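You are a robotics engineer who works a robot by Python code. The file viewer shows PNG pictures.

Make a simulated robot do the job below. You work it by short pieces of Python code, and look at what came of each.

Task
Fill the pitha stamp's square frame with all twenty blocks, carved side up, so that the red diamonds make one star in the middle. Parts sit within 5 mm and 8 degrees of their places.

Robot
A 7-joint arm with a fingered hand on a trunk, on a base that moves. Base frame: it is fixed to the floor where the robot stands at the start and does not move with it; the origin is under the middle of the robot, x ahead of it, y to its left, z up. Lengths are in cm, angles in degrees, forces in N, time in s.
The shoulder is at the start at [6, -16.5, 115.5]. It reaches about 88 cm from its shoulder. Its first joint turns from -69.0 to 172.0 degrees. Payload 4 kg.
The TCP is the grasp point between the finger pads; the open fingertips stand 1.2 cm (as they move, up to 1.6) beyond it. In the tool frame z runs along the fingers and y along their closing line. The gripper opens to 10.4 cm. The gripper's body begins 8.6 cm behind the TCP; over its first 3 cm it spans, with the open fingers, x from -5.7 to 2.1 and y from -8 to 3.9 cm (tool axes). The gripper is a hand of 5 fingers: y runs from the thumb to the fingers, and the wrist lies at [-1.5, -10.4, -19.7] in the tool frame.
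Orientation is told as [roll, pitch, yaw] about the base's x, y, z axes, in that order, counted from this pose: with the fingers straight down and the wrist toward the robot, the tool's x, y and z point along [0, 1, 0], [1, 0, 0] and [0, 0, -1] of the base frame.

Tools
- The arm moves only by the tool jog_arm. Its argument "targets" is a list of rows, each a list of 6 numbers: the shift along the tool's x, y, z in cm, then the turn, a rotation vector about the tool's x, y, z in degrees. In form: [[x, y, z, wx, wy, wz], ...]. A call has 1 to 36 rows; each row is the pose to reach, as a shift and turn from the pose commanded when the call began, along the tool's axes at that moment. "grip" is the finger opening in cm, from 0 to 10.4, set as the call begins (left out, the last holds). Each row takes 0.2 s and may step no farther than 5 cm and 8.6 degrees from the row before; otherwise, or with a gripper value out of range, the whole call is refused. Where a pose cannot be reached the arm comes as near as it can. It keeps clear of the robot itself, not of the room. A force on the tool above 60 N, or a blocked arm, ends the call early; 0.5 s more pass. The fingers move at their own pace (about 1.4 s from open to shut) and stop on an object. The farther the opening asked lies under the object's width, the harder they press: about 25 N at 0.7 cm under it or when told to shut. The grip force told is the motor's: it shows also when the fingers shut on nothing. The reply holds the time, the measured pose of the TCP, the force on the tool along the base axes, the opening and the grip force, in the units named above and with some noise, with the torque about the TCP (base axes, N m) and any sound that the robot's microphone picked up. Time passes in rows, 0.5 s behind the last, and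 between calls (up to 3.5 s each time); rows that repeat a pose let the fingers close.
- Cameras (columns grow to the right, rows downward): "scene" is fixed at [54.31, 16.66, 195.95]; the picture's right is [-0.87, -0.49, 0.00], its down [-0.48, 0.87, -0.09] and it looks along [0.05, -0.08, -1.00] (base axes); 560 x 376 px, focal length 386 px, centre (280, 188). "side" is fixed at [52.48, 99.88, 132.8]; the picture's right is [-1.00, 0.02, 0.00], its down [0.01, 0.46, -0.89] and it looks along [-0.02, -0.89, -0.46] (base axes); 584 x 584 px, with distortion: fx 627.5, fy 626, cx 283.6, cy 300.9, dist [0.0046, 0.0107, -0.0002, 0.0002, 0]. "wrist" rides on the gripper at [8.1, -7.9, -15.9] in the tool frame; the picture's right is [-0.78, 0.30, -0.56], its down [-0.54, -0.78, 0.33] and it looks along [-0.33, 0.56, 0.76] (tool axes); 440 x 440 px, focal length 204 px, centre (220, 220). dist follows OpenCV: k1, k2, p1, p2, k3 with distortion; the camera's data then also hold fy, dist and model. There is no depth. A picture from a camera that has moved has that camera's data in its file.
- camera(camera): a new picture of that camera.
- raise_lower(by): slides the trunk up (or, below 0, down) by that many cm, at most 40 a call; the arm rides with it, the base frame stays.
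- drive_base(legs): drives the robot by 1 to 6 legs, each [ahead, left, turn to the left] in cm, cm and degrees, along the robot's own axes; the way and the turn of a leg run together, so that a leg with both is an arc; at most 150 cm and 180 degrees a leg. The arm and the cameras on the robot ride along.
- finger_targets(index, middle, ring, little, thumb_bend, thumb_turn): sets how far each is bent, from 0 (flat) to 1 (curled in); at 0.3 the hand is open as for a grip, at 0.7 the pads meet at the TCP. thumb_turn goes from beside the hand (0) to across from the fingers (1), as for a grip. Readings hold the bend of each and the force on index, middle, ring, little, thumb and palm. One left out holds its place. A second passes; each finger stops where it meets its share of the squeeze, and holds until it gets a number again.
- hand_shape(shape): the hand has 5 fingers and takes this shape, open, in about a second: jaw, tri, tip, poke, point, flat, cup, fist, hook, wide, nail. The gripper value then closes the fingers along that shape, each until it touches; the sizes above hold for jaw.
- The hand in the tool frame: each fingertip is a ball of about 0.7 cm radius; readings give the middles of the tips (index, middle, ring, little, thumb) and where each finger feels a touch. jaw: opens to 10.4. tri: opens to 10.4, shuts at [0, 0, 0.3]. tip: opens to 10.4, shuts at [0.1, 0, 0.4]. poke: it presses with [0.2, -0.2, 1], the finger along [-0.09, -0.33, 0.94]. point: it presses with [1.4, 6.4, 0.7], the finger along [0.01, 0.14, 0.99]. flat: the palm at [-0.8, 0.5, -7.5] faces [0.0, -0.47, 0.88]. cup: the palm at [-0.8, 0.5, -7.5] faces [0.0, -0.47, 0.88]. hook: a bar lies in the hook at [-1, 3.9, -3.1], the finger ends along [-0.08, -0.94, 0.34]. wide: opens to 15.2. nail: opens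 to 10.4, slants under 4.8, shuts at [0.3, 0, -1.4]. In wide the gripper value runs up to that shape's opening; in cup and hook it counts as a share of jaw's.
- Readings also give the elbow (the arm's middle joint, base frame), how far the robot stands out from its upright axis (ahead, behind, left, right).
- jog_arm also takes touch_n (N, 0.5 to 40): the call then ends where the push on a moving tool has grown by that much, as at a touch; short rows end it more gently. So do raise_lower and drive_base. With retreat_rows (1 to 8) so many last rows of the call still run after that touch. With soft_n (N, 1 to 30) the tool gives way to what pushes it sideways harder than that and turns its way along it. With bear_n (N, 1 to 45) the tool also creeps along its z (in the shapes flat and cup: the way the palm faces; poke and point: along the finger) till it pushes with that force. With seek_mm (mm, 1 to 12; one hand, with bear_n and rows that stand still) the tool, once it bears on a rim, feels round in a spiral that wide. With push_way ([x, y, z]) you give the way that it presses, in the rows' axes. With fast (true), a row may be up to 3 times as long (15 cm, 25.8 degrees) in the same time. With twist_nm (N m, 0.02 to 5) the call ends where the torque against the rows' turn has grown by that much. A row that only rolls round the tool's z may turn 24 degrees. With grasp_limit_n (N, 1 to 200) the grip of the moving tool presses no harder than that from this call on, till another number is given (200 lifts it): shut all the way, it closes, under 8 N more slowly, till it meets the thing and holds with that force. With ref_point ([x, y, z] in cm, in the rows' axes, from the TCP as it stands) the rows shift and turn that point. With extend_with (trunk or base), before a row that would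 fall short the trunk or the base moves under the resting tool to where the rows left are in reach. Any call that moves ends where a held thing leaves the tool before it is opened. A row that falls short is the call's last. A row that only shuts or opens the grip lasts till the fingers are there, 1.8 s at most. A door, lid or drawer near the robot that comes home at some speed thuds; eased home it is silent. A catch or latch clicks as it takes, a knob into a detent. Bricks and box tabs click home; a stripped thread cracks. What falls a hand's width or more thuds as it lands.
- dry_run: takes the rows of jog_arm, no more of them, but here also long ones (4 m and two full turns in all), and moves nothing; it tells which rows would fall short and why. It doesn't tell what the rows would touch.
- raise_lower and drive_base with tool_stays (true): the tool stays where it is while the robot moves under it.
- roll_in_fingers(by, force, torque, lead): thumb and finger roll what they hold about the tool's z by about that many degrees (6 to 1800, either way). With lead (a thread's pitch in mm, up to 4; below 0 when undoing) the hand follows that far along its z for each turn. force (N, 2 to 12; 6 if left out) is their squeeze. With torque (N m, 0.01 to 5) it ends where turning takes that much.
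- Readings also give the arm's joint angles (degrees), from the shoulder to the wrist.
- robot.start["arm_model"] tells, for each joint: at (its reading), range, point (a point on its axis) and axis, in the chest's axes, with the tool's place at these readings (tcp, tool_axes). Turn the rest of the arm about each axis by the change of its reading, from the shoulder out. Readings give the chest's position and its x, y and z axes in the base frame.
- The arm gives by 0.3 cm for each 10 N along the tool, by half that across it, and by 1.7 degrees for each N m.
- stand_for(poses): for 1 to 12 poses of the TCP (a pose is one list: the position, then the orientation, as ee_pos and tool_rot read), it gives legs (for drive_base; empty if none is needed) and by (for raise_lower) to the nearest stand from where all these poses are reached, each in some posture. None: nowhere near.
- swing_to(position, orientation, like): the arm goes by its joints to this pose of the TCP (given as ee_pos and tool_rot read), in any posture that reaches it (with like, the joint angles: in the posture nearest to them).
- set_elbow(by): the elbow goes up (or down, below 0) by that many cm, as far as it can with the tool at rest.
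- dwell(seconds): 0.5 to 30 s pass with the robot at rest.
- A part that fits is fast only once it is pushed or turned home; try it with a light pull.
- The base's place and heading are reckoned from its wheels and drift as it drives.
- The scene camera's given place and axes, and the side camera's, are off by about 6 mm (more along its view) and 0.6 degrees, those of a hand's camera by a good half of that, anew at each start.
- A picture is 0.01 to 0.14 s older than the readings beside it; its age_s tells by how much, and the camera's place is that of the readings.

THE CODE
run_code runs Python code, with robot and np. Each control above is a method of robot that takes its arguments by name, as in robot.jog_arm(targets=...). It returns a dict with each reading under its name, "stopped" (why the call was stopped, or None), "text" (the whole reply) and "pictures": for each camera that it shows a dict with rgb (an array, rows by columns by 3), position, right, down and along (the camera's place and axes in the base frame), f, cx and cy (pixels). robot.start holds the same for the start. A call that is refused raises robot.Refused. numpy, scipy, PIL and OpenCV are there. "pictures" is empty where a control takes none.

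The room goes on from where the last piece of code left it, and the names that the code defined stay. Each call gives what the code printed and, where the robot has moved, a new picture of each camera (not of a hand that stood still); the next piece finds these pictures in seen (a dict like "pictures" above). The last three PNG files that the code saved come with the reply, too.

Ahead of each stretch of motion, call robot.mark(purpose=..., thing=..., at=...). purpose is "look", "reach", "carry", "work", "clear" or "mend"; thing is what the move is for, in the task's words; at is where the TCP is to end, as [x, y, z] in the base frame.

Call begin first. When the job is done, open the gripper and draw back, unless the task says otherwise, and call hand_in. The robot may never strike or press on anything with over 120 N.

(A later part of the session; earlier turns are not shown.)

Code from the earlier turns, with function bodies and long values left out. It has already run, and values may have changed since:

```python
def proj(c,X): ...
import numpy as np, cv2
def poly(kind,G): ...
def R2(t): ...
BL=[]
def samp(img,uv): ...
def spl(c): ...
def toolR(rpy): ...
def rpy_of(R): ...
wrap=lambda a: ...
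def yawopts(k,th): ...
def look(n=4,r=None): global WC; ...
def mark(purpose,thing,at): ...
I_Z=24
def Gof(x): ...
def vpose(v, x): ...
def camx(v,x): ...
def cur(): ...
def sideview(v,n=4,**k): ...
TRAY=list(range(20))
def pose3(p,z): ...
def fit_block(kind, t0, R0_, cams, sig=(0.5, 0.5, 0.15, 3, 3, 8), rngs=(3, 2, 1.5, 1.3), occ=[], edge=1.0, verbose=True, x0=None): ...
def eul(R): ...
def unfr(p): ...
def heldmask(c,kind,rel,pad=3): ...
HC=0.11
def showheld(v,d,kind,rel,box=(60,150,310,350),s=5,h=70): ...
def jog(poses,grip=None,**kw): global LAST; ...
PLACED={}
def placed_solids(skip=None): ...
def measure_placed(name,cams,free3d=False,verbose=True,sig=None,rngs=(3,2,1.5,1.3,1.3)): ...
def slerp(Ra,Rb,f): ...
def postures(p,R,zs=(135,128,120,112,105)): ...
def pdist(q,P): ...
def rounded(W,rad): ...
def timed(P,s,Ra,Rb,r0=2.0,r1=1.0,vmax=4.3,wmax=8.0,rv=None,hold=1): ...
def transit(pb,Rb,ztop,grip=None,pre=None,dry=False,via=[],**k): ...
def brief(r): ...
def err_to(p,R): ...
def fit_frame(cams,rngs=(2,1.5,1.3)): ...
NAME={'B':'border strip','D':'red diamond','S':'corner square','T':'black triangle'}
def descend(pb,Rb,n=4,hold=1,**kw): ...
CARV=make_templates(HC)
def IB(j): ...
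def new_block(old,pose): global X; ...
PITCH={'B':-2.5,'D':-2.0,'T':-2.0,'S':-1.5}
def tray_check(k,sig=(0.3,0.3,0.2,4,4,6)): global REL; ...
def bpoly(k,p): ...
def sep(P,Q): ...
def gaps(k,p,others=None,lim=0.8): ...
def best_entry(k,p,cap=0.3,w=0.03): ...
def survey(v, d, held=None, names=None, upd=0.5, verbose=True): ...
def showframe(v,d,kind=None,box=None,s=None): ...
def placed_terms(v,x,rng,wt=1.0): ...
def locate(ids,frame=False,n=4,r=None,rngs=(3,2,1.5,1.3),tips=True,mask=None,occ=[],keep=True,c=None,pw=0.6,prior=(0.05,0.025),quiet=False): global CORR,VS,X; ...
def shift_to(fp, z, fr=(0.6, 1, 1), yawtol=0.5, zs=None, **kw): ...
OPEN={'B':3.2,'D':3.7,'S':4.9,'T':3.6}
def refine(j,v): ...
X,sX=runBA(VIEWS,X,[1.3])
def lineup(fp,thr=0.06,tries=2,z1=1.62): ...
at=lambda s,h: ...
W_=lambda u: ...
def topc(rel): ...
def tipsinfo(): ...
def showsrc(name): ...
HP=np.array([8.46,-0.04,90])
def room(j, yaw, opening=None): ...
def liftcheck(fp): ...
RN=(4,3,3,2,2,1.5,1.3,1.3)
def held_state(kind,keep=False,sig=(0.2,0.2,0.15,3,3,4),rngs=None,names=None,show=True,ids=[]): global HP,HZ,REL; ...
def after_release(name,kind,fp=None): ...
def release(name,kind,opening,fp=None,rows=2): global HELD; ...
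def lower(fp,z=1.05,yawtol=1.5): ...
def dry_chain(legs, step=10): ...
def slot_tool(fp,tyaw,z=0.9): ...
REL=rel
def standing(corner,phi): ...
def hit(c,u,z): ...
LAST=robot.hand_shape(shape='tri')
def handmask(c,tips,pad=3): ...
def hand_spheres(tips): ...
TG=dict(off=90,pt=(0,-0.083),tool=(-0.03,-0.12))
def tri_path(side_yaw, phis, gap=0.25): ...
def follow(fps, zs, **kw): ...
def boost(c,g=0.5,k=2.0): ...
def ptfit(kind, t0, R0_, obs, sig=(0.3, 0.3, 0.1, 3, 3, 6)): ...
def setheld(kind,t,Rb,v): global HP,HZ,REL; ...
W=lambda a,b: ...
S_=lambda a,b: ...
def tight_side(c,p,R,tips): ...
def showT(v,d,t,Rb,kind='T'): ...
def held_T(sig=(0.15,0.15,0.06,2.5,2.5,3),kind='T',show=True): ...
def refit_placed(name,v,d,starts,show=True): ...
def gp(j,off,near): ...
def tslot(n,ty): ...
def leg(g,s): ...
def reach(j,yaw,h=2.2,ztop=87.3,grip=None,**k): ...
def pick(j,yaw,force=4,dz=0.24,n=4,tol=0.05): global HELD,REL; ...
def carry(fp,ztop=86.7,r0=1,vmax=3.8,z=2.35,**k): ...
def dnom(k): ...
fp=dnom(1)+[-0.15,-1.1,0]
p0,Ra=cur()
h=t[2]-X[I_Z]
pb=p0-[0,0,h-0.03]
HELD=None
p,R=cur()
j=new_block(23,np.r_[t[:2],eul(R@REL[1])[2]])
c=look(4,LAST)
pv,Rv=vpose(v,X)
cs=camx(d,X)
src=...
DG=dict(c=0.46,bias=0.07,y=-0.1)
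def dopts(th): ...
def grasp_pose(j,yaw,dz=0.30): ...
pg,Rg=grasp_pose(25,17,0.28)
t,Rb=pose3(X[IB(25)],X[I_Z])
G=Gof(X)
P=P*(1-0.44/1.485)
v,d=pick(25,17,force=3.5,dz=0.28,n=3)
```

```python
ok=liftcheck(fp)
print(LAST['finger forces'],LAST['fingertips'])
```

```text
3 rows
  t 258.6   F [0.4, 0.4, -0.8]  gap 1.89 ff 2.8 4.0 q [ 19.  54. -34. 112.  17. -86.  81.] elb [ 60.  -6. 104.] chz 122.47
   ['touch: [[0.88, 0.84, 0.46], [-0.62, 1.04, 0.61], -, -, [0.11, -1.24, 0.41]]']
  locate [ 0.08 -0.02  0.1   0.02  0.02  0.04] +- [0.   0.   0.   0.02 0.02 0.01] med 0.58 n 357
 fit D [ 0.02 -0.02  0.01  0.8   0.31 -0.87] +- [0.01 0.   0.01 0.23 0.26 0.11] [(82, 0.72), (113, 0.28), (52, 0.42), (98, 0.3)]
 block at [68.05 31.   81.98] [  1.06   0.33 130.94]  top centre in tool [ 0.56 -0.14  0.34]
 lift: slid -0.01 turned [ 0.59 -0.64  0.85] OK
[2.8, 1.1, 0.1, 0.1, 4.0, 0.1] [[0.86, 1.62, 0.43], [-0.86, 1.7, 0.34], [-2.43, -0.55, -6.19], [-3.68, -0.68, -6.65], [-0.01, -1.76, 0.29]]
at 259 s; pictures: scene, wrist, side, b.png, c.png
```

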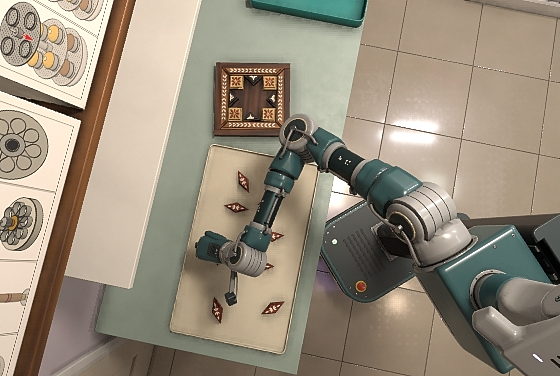

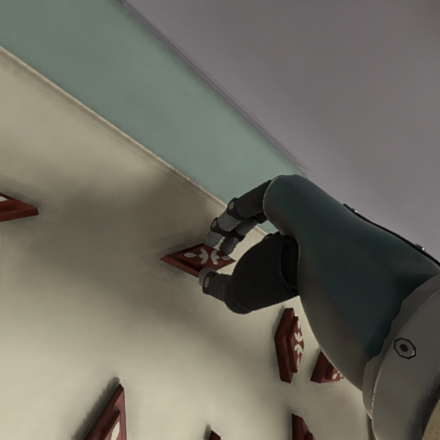

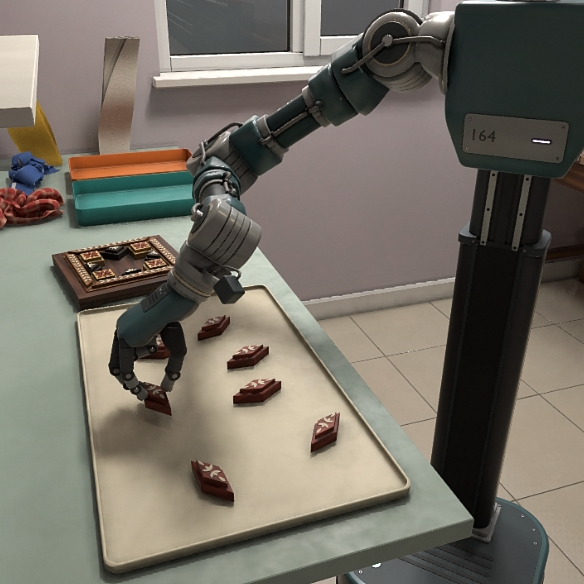

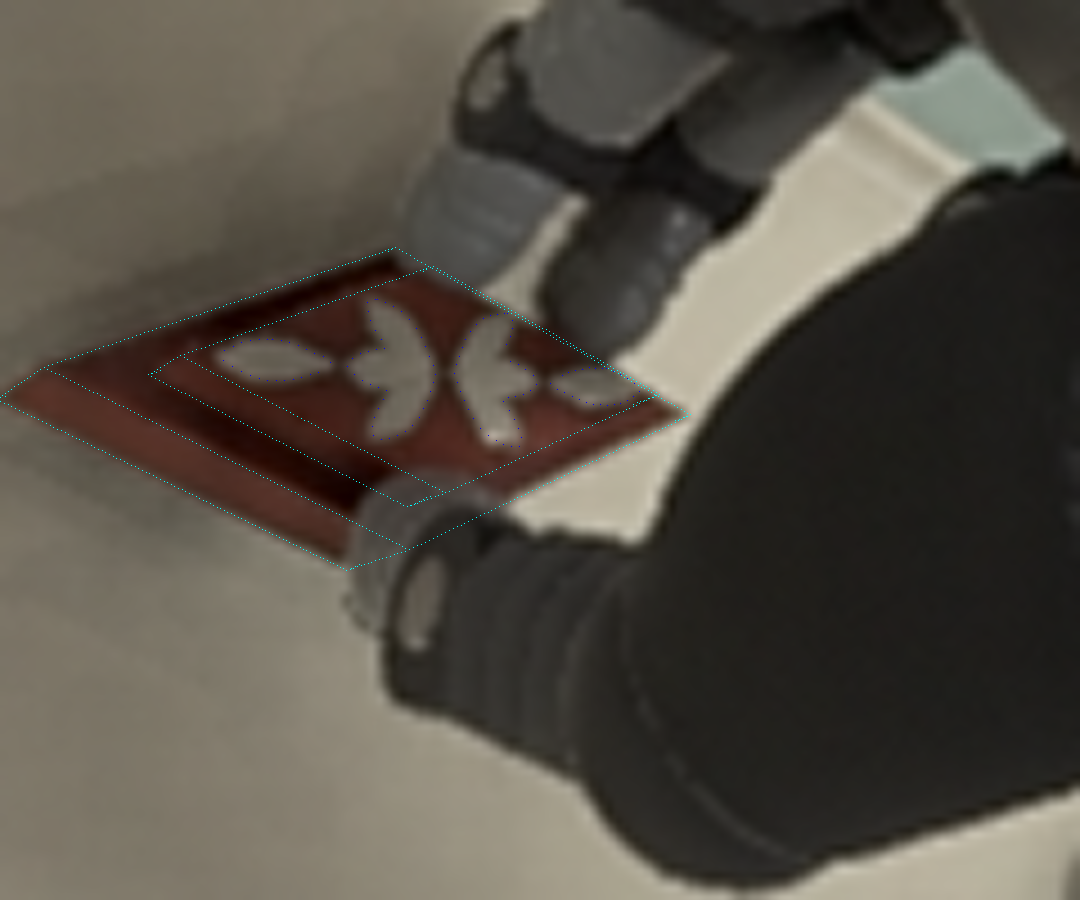

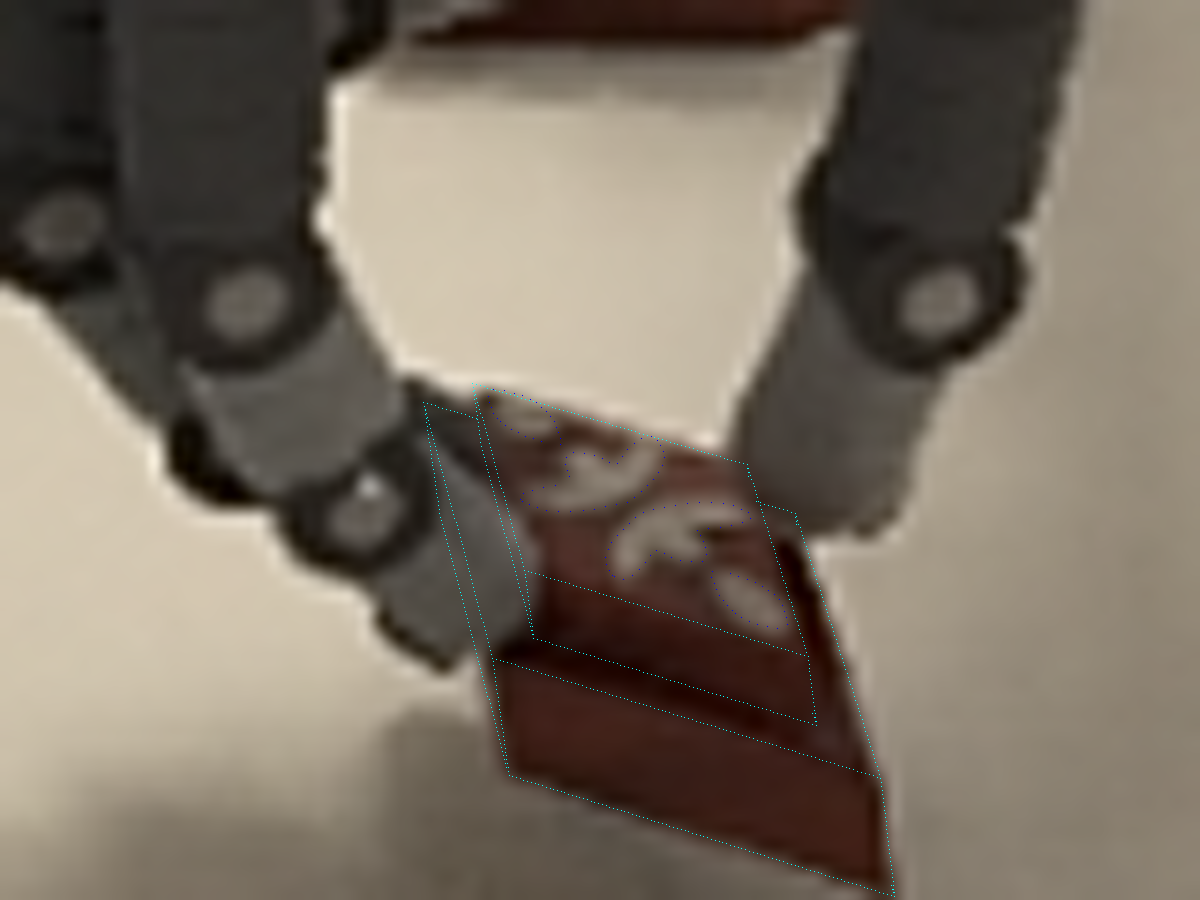

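```python
fp=dnom(1)+[-0.3,-1.45,0]; print(gaps('D',fp))
v,d=carry(fp)
```

```text
{'SNW': 0.35, 'TW': 0.334}
16 rows
  t 262.0   F [-0.1, -0.2, -0.3]  gap 1.88 ff 2.1 3.4 q [  3. 116. -75. 108.  16. -32. 152.] elb [ 60. -15. 136.] chz 122.54
   ['touch: [[0.95, 0.88, 0.38], [-0.94, 1.13, 0.42], -, -, [0.09, -1.28, 0.33]]']
   [2.1, 1.0, 0.0, 0.1, 3.4, 0.0]
  locate [ 0.02 -0.05 -0.02  0.02  0.06  0.03] +- [0.   0.   0.   0.02 0.02 0.01] med 0.32 n 2142
 fit D [-0.01  0.01 -0.01 -0.14 -0.23  0.71] +- [0.02 0.01 0.03 0.32 0.38 0.15] [(80, 0.57), (105, 0.36), (20, 0.24), (24, 0.15)]
 block at [ 81.34 -12.06  83.78] [-0.11 -0.07 96.32]  top centre in tool [ 0.54 -0.15  0.36]
 survey {'BS': [-0.01, 0.0, -0.1], 'BN': [-0.0, -0.0, 0.0], 'BW': [-0.01, 0.0, 0.11], 'SNW': [0.16, -0.07, -1.05], 'SWS': [0.01, 0.02, 0.01], 'TS': [-0.02, 0.02, -0.33], 'TN': [0.01, 0.02, -0.37], 'TW': [0.01, -0.01, -0.27]}
 IN FRAME [ 0.94  2.09 67.98] above floor 2.51 tilt [-0.11 -0.07] {'SNW': 0.694, 'TW': 0.173}
at 262 s; pictures: scene, wrist, side, b.png, c.png
```

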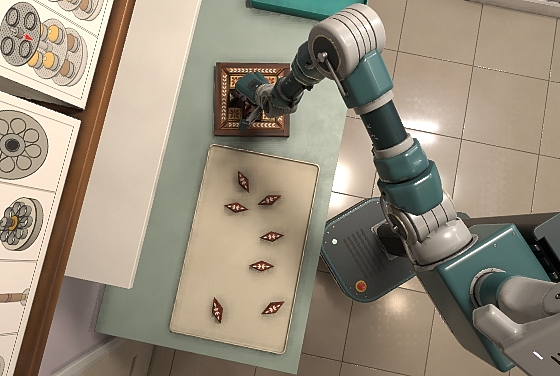

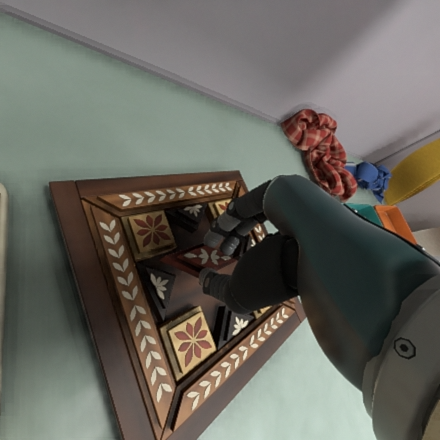

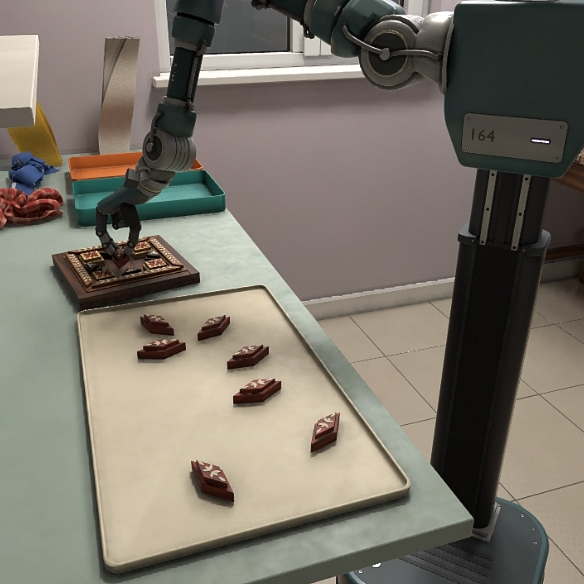

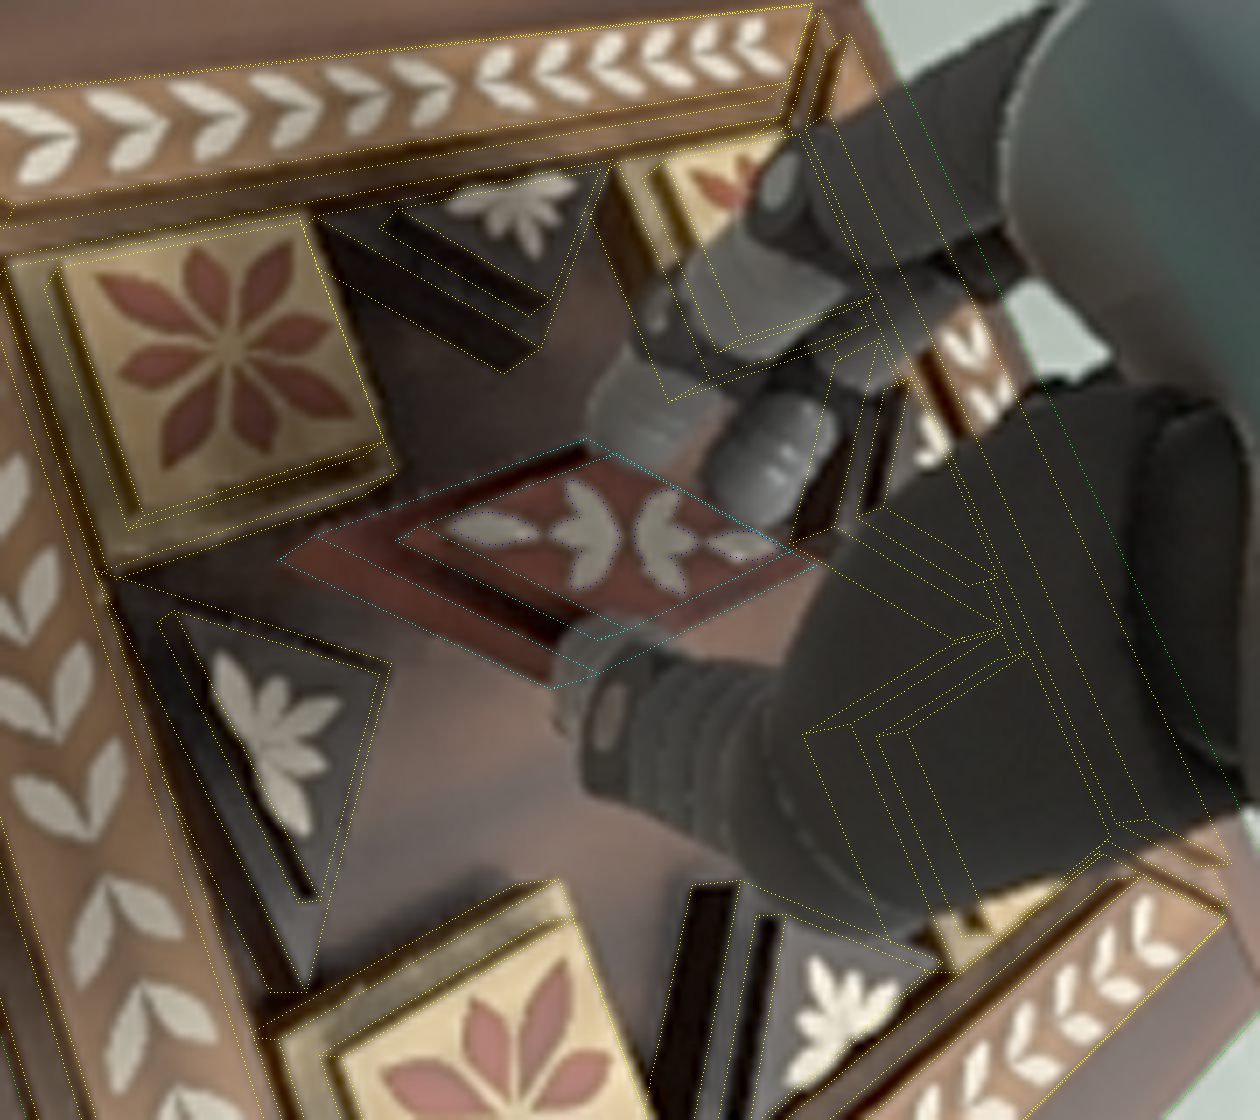

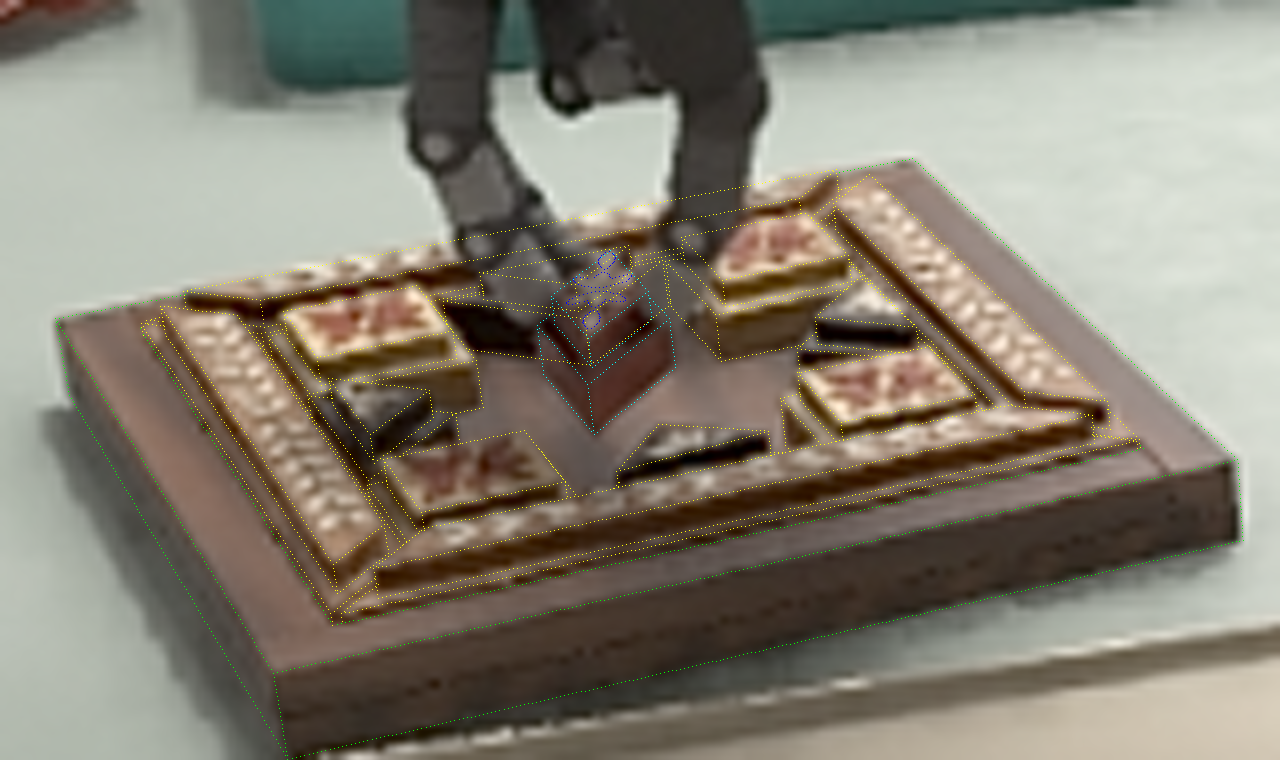

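```python
print(PLACED['SNW'],PLACED['TW'])
fps=[[1.15,2.1,67.5],[1.28,2.15,67.5],[1.33,2.25,67.5],[1.42,2.6,67.5],[1.46,3.0,67.5],[1.48,3.35,67.5],[1.48,3.6,67.5],[1.48,3.6,67.5]]
for f in fps: print(gaps('D',f))
r=follow(fps,[2.1,1.5,1.08,1.02,1.02,1.02,1.02,1.02],touch_n=3)
v,d=held_state('D',sig=(0.15,0.15,0.08,2.5,2.5,3))
```

```text
['S', array([ 5.1 ,  5.06, 90.02])] ['T', array([   0.43,    5.73, -172.67])]
{'SNW': 0.471, 'TW': 0.33}
{'SNW': 0.341, 'TW': 0.386}
{'SNW': 0.291, 'TW': 0.351}
{'SNW': 0.201, 'TW': 0.167}
{'BW': 0.796, 'SNW': 0.16, 'TW': -0.088}
{'BW': 0.446, 'SNW': 0.14, 'TW': -0.321}
{'BW': 0.196, 'SNW': 0.14, 'TW': -0.498}
{'BW': 0.196, 'SNW': 0.14, 'TW': -0.498}
8 rows
  t 263.8   F [-0.3, -0.2, -1.1]  gap 1.88 ff 2.2 3.3 q [  2. 113. -73. 108.  18. -35. 150.] elb [ 61. -16. 134.] chz 122.54
   ['touch: [[0.99, 0.91, 0.39], [-0.8, 1.13, 0.41], -, -, [0.1, -1.21, 0.3]]']
  locate [-0.08 -0.21  0.01 -0.04  0.03 -0.02] +- [0.   0.   0.   0.02 0.02 0.01] med 0.30 n 2091
 fit D [ 0.01  0.    0.    0.34 -0.2  -0.07] +- [0.02 0.01 0.03 0.57 0.46 0.16] [(56, 0.51), (106, 0.37), (13, 0.32), (30, 0.19)]
 block at [ 81.07 -10.53  82.29] [-0.   -0.3  95.97]  top centre in tool [ 0.55 -0.16  0.35]
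 survey {'BS': [-0.0, -0.0, -0.03], 'BN': [-0.01, -0.0, 0.02], 'BW': [-0.01, -0.01, 0.1], 'SNW': [0.07, -0.03, -0.62], 'SWS': [0.0, 0.01, 0.08], 'TS': [-0.04, -0.02, -1.11], 'TN': [-0.01, 0.0, -0.06], 'TW': [0.09, 0.02, -1.17]}
 IN FRAME [ 1.42  3.57 67.63] above floor 1.02 tilt [-0.  -0.3] {'BW': 0.225, 'SNW': 0.222, 'TW': -0.529}
at 264 s; pictures: scene, wrist, side, b.png, c.png
```

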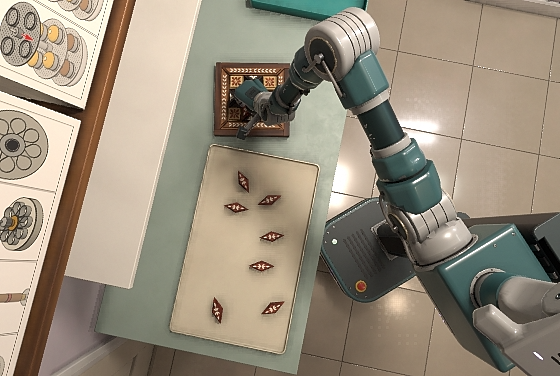

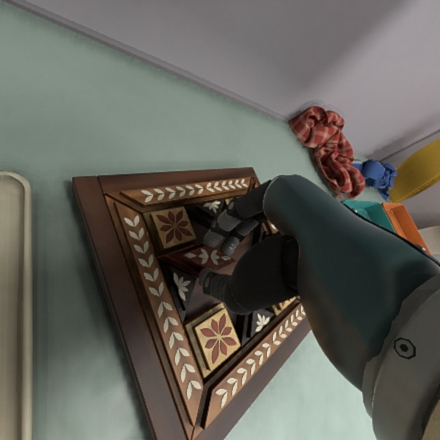

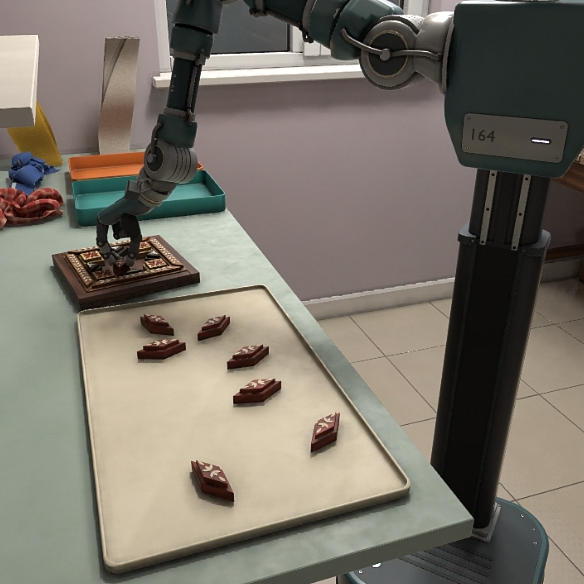

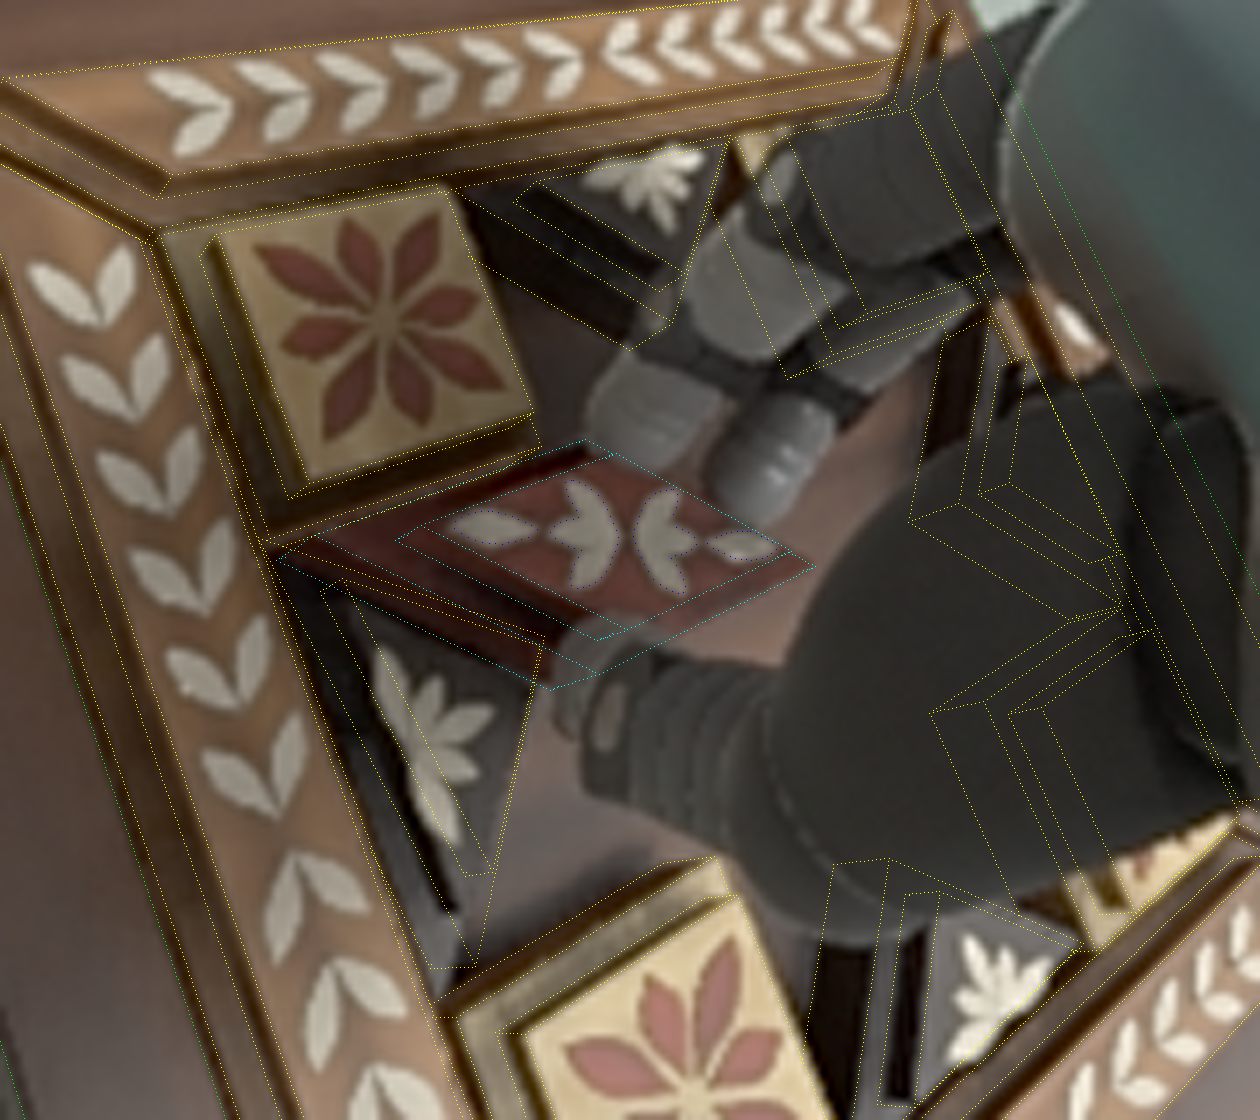

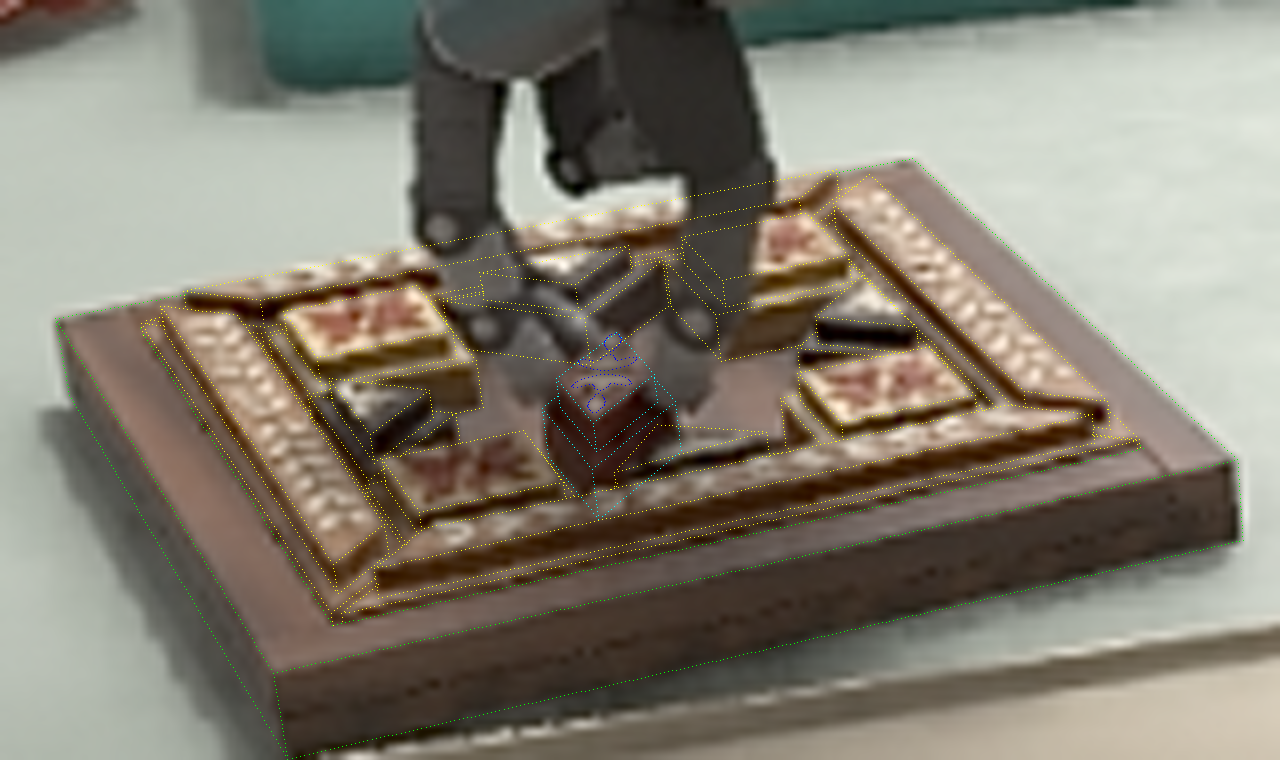

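```python
src='''
def refit2(name,v,d,starts,held=True,show=False):
    # pose of a placed block from several starts; the held block and the hand are masked
    kind,q0=PLACED[name]; p,R=vpose(v,X); c=v['c']; cw,cs=camx(v,X),camx(d,X); best=None
    mw=heldmask(c,BL[HELD][0],REL) if (held and HELD is not None) else handmask(c,c['tips'],1)
    ms=tight_side(cs,p,R,c['tips'])
    cams=[(boost(cw),mw,1)] if kind=='T' else [(cw,mw,1)]
    for s in starts:
        PLACED[name][1]=np.array(s,float); q=measure_placed(name,cams,verbose=False,rngs=(3,2,1.5,1.3,1.3))[0]
        t,Rb=pose3(unfr(q),X[31]); P,N=CARV[kind]; cc=cams[0][0]
        ui=proj(cc,np.c_[P-0.07*N,np.full(len(P),X[23]+HC)]@Rb.T+t); uo=proj(cc,np.c_[P+0.07*N,np.full(len(P),X[23]+HC)]@Rb.T+t)
        ok=~mw[np.clip(ui[:,1].astype(int),0,439),np.clip(ui[:,0].astype(int),0,439)]; sc=0
        if ok.sum()>4: sc=(samp(spl(cc),ui)-samp(spl(cc),uo))[ok,1].mean()*(-1 if kind=='S' else 1)
        if show: print('  start',s,'->',q,'score %.1f'%sc,ok.sum())
        if best is None or sc>best[0]: best=(sc,q,ok.sum())
    if best[0]<=0: PLACED[name][1]=q0; print(' ',name,'not seen'); return
    PLACED[name][1]=best[1]; print(' ',name,best[1],'score %.0f'%best[0],'n',best[2],'moved',np.r_[best[1][:2]-q0[:2],wrap(best[1][2]-q0[2])])
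'''
open('lib49.py','w').write(src); exec(src)
refit2('TW',v,d,[[0.1,6.0,181],[0.0,6.05,180],[0.15,5.95,183],[-0.1,6.05,180]],show=True)
refit2('SNW',v,d,[PLACED['SNW'][1]])
print(gaps('D',HP),gaps('T',PLACED['TW'][1],{n:PLACED[n] for n in PLACED if n!='TW'}))
showframe(v,d,'D')
```

```text
start [0.1, 6.0, 181] -> [   0.15    6.08 -179.48] score 138.3 70
  start [0.0, 6.05, 180] -> [   0.15    6.08 -179.51] score 138.3 70
  start [0.15, 5.95, 183] -> [   0.15    6.08 -179.48] score 138.4 70
  start [-0.1, 6.05, 180] -> [   0.15    6.08 -179.49] score 138.3 70
  TW [   0.15    6.08 -179.48] score 138 n 70 moved [-0.33  0.34 -6.22]
  SNW [ 5.17  5.03 89.42] score 33 n 152 moved [ 0.03 -0.02 -0.29]
{'BW': 0.225, 'SNW': 0.247, 'TW': 0.063} {'BW': -0.033, 'SNW': 0.252, 'SWS': 0.26}
at 264 s; pictures: b.png, c.png
```

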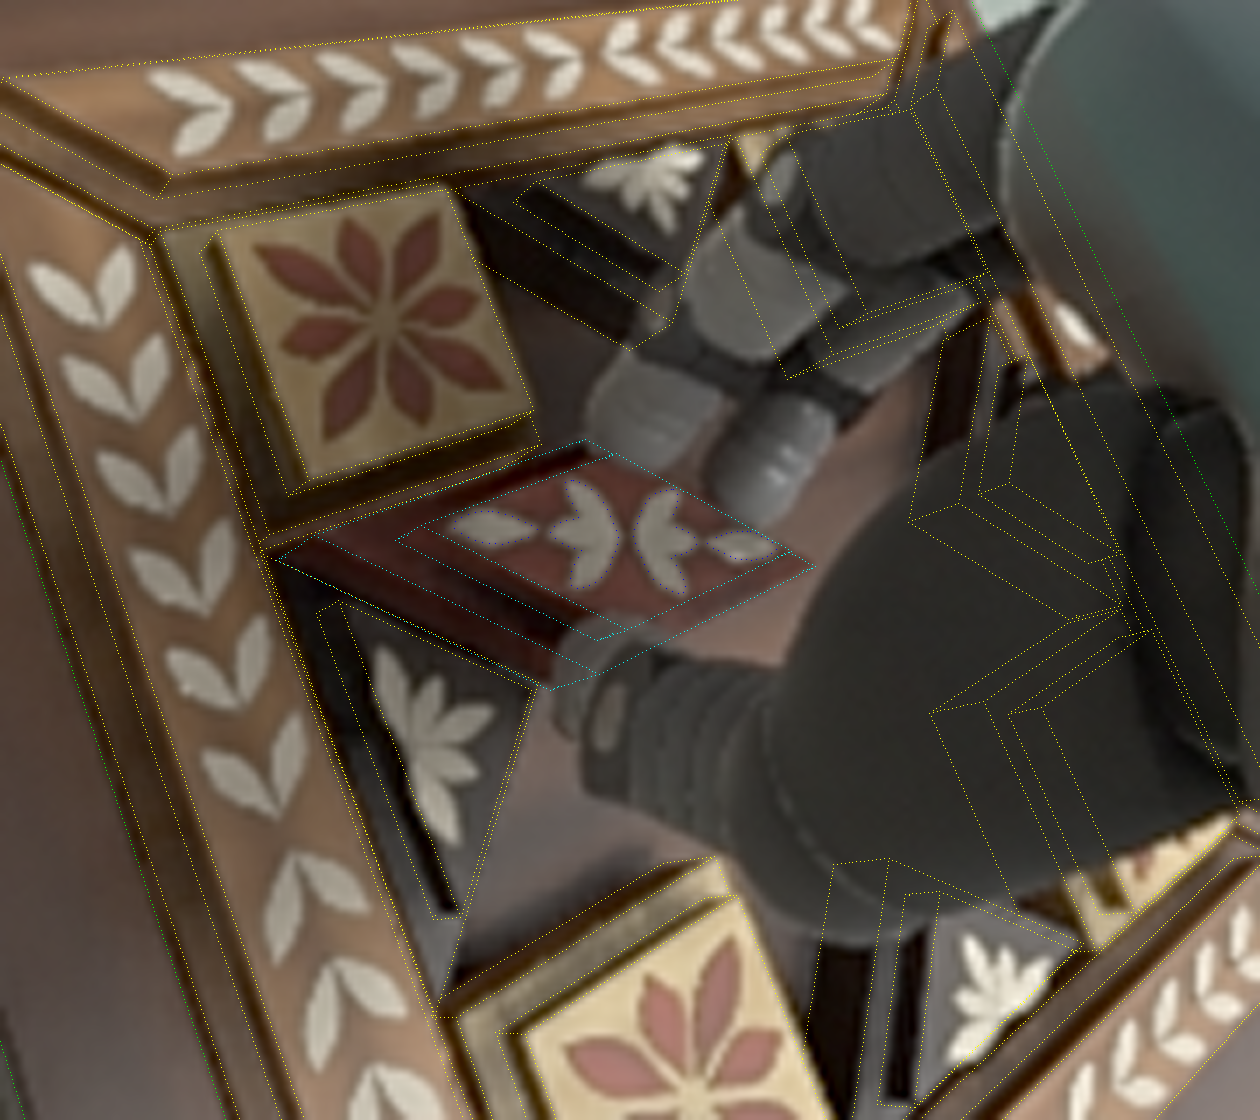

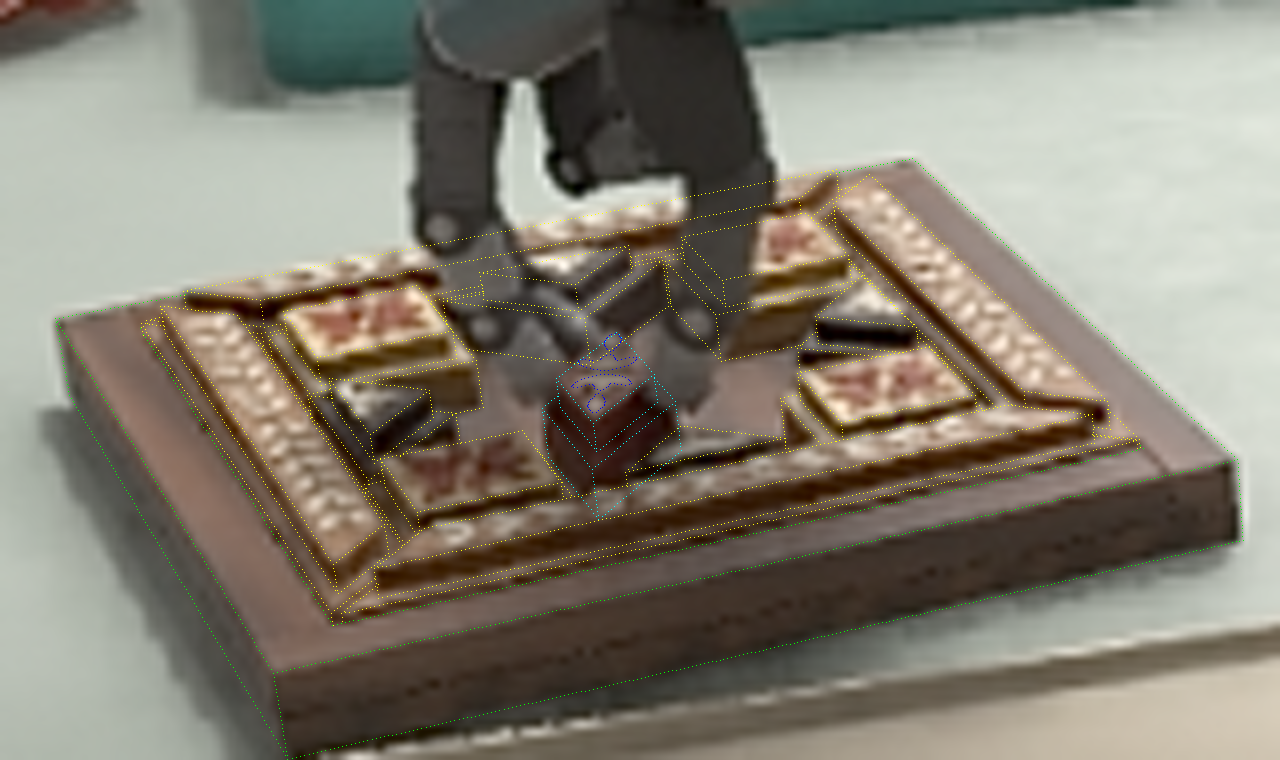

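```python
r=shift_to([1.48,3.76,67.5],0.98,fr=(0.7,1,1),yawtol=1.0,touch_n=2.5)
v,d=held_state('D',sig=(0.15,0.15,0.08,2.5,2.5,3),show=False)
refit2('TW',v,d,[[0.15,6.08,180],[0.0,6.08,180],[-0.1,6.08,180]])
print(gaps('D',HP))
```

```text
3 rows
  t 264.9   F [-0.4, -1.8, 0.0]  gap 1.92 ff 2.4 3.9 q [  2. 113. -73. 108.  18. -36. 150.] elb [ 61. -15. 134.] chz 122.54
   ['touch: [[0.73, 1.02, 0.46], [-0.77, 1.05, 0.58], -, -, [0.11, -1.44, 0.44]]']
  locate [ 0.03 -0.16 -0.03 -0.01  0.05  0.07] +- [0.   0.   0.   0.02 0.02 0.01] med 0.28 n 2160
 fit D [ 0.   -0.01  0.03  0.06  0.16 -0.97] +- [0.02 0.01 0.03 0.52 0.43 0.15] [(62, 0.7), (110, 0.31), (12, 0.3), (30, 0.29)]
 block at [ 81.09 -10.41  82.24] [ 0.06 -0.13 94.97]  top centre in tool [ 0.55 -0.15  0.33]
 survey {'BS': [-0.01, -0.0, -0.04], 'BN': [-0.0, -0.01, 0.0], 'BW': [-0.0, -0.0, 0.02], 'SNW': [0.0, -0.01, -0.07], 'SWS': [0.0, 0.01, 0.01], 'TS': [-0.02, -0.01, -0.58], 'TN': [0.0, 0.0, 0.23], 'TW': [0.01, -0.01, -0.03]}
 IN FRAME [ 1.5   3.66 66.63] above floor 0.98 tilt [ 0.06 -0.13] {'BW': 0.152, 'SNW': 0.158, 'TW': 0.039}
  TW [   0.15    6.07 -179.79] score 140 n 70 moved [ 0.  -0.  -0.3]
{'BW': 0.152, 'SNW': 0.158, 'TW': 0.044}
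at 265 s; pictures: scene, wrist, side
```

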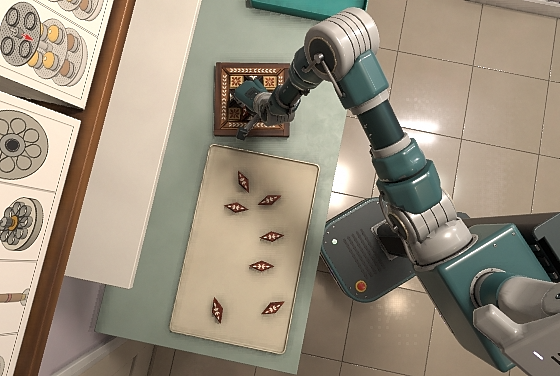

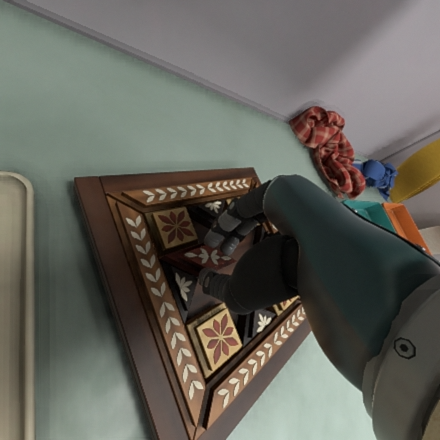

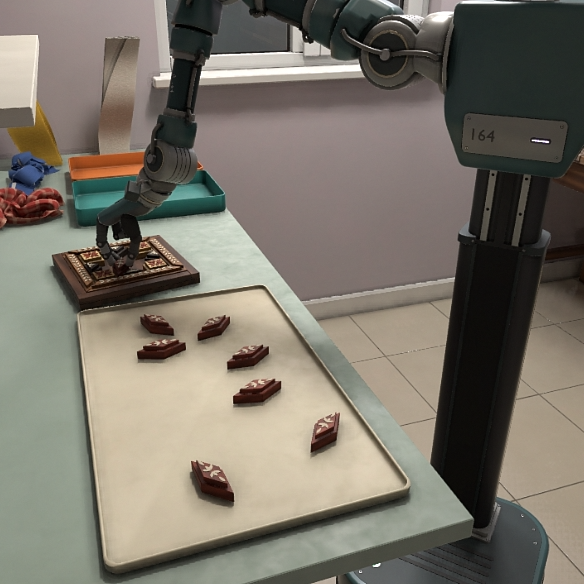

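```python
v,d=release('D1','D',2.8)
refit2('D1',v,d,[HP,HP+[0.1,-0.15,0],HP+[-0.1,-0.15,0],HP+[0,-0.1,3],HP+[0,-0.1,-3]],show=True)
print(PLACED['D1'][1]-dnom(1))
```

```text
2 rows
  t 266.3   F [0.4, -0.9, -0.4] [0.08, -0.26, 0.03] gap 2.58 ff 0.1 0.1 q [  2. 113. -73. 108.  18. -36. 150.] elb [ 61. -15. 134.] chz 122.54
  locate [ 0.06 -0.18 -0.05 -0.03  0.05  0.04] +- [0.   0.   0.   0.02 0.02 0.01] med 0.27 n 2081
 fit D [-0.01 -0.   -0.01 -1.31 -0.02  0.01] +- [0.02 0.01 0.04 0.58 0.43 0.15] [(93, 0.38), (136, 0.27), (17, 0.34), (41, 0.25)]
 PLACED D1 [ 1.49  3.58 67.03] free fit: z -0.01 tilt [-1.31 -0.02] {'BW': 0.221, 'SNW': 0.187, 'TW': 0.093}
 survey {'BS': [-0.0, -0.0, 0.01], 'BN': [-0.0, -0.01, -0.02], 'BW': [-0.0, -0.0, 0.01], 'SNW': [-0.0, -0.0, -0.08], 'SWS': [-0.0, 0.0, 0.07], 'TS': [-0.01, -0.01, -0.34], 'TN': [0.0, -0.0, -0.16], 'TW': [0.0, -0.0, 0.08]}
  start [ 1.5   3.66 66.63] -> [ 1.49  3.58 67.01] score 51.3 136
  start [ 1.6   3.51 66.63] -> [ 1.49  3.58 67.01] score 51.3 136
  start [ 1.4   3.51 66.63] -> [ 1.49  3.58 67.01] score 51.3 136
  start [ 1.5   3.56 69.63] -> [ 1.49  3.58 67.02] score 51.3 136
  start [ 1.5   3.56 63.63] -> [ 1.49  3.58 67.01] score 51.3 136
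  D1 [ 1.49  3.58 67.01] score 51 n 136 moved [-0.   -0.   -0.02]
[ 0.   -0.   -0.49]
at 266 s; pictures: scene, wrist, side, b.png, c.png
```

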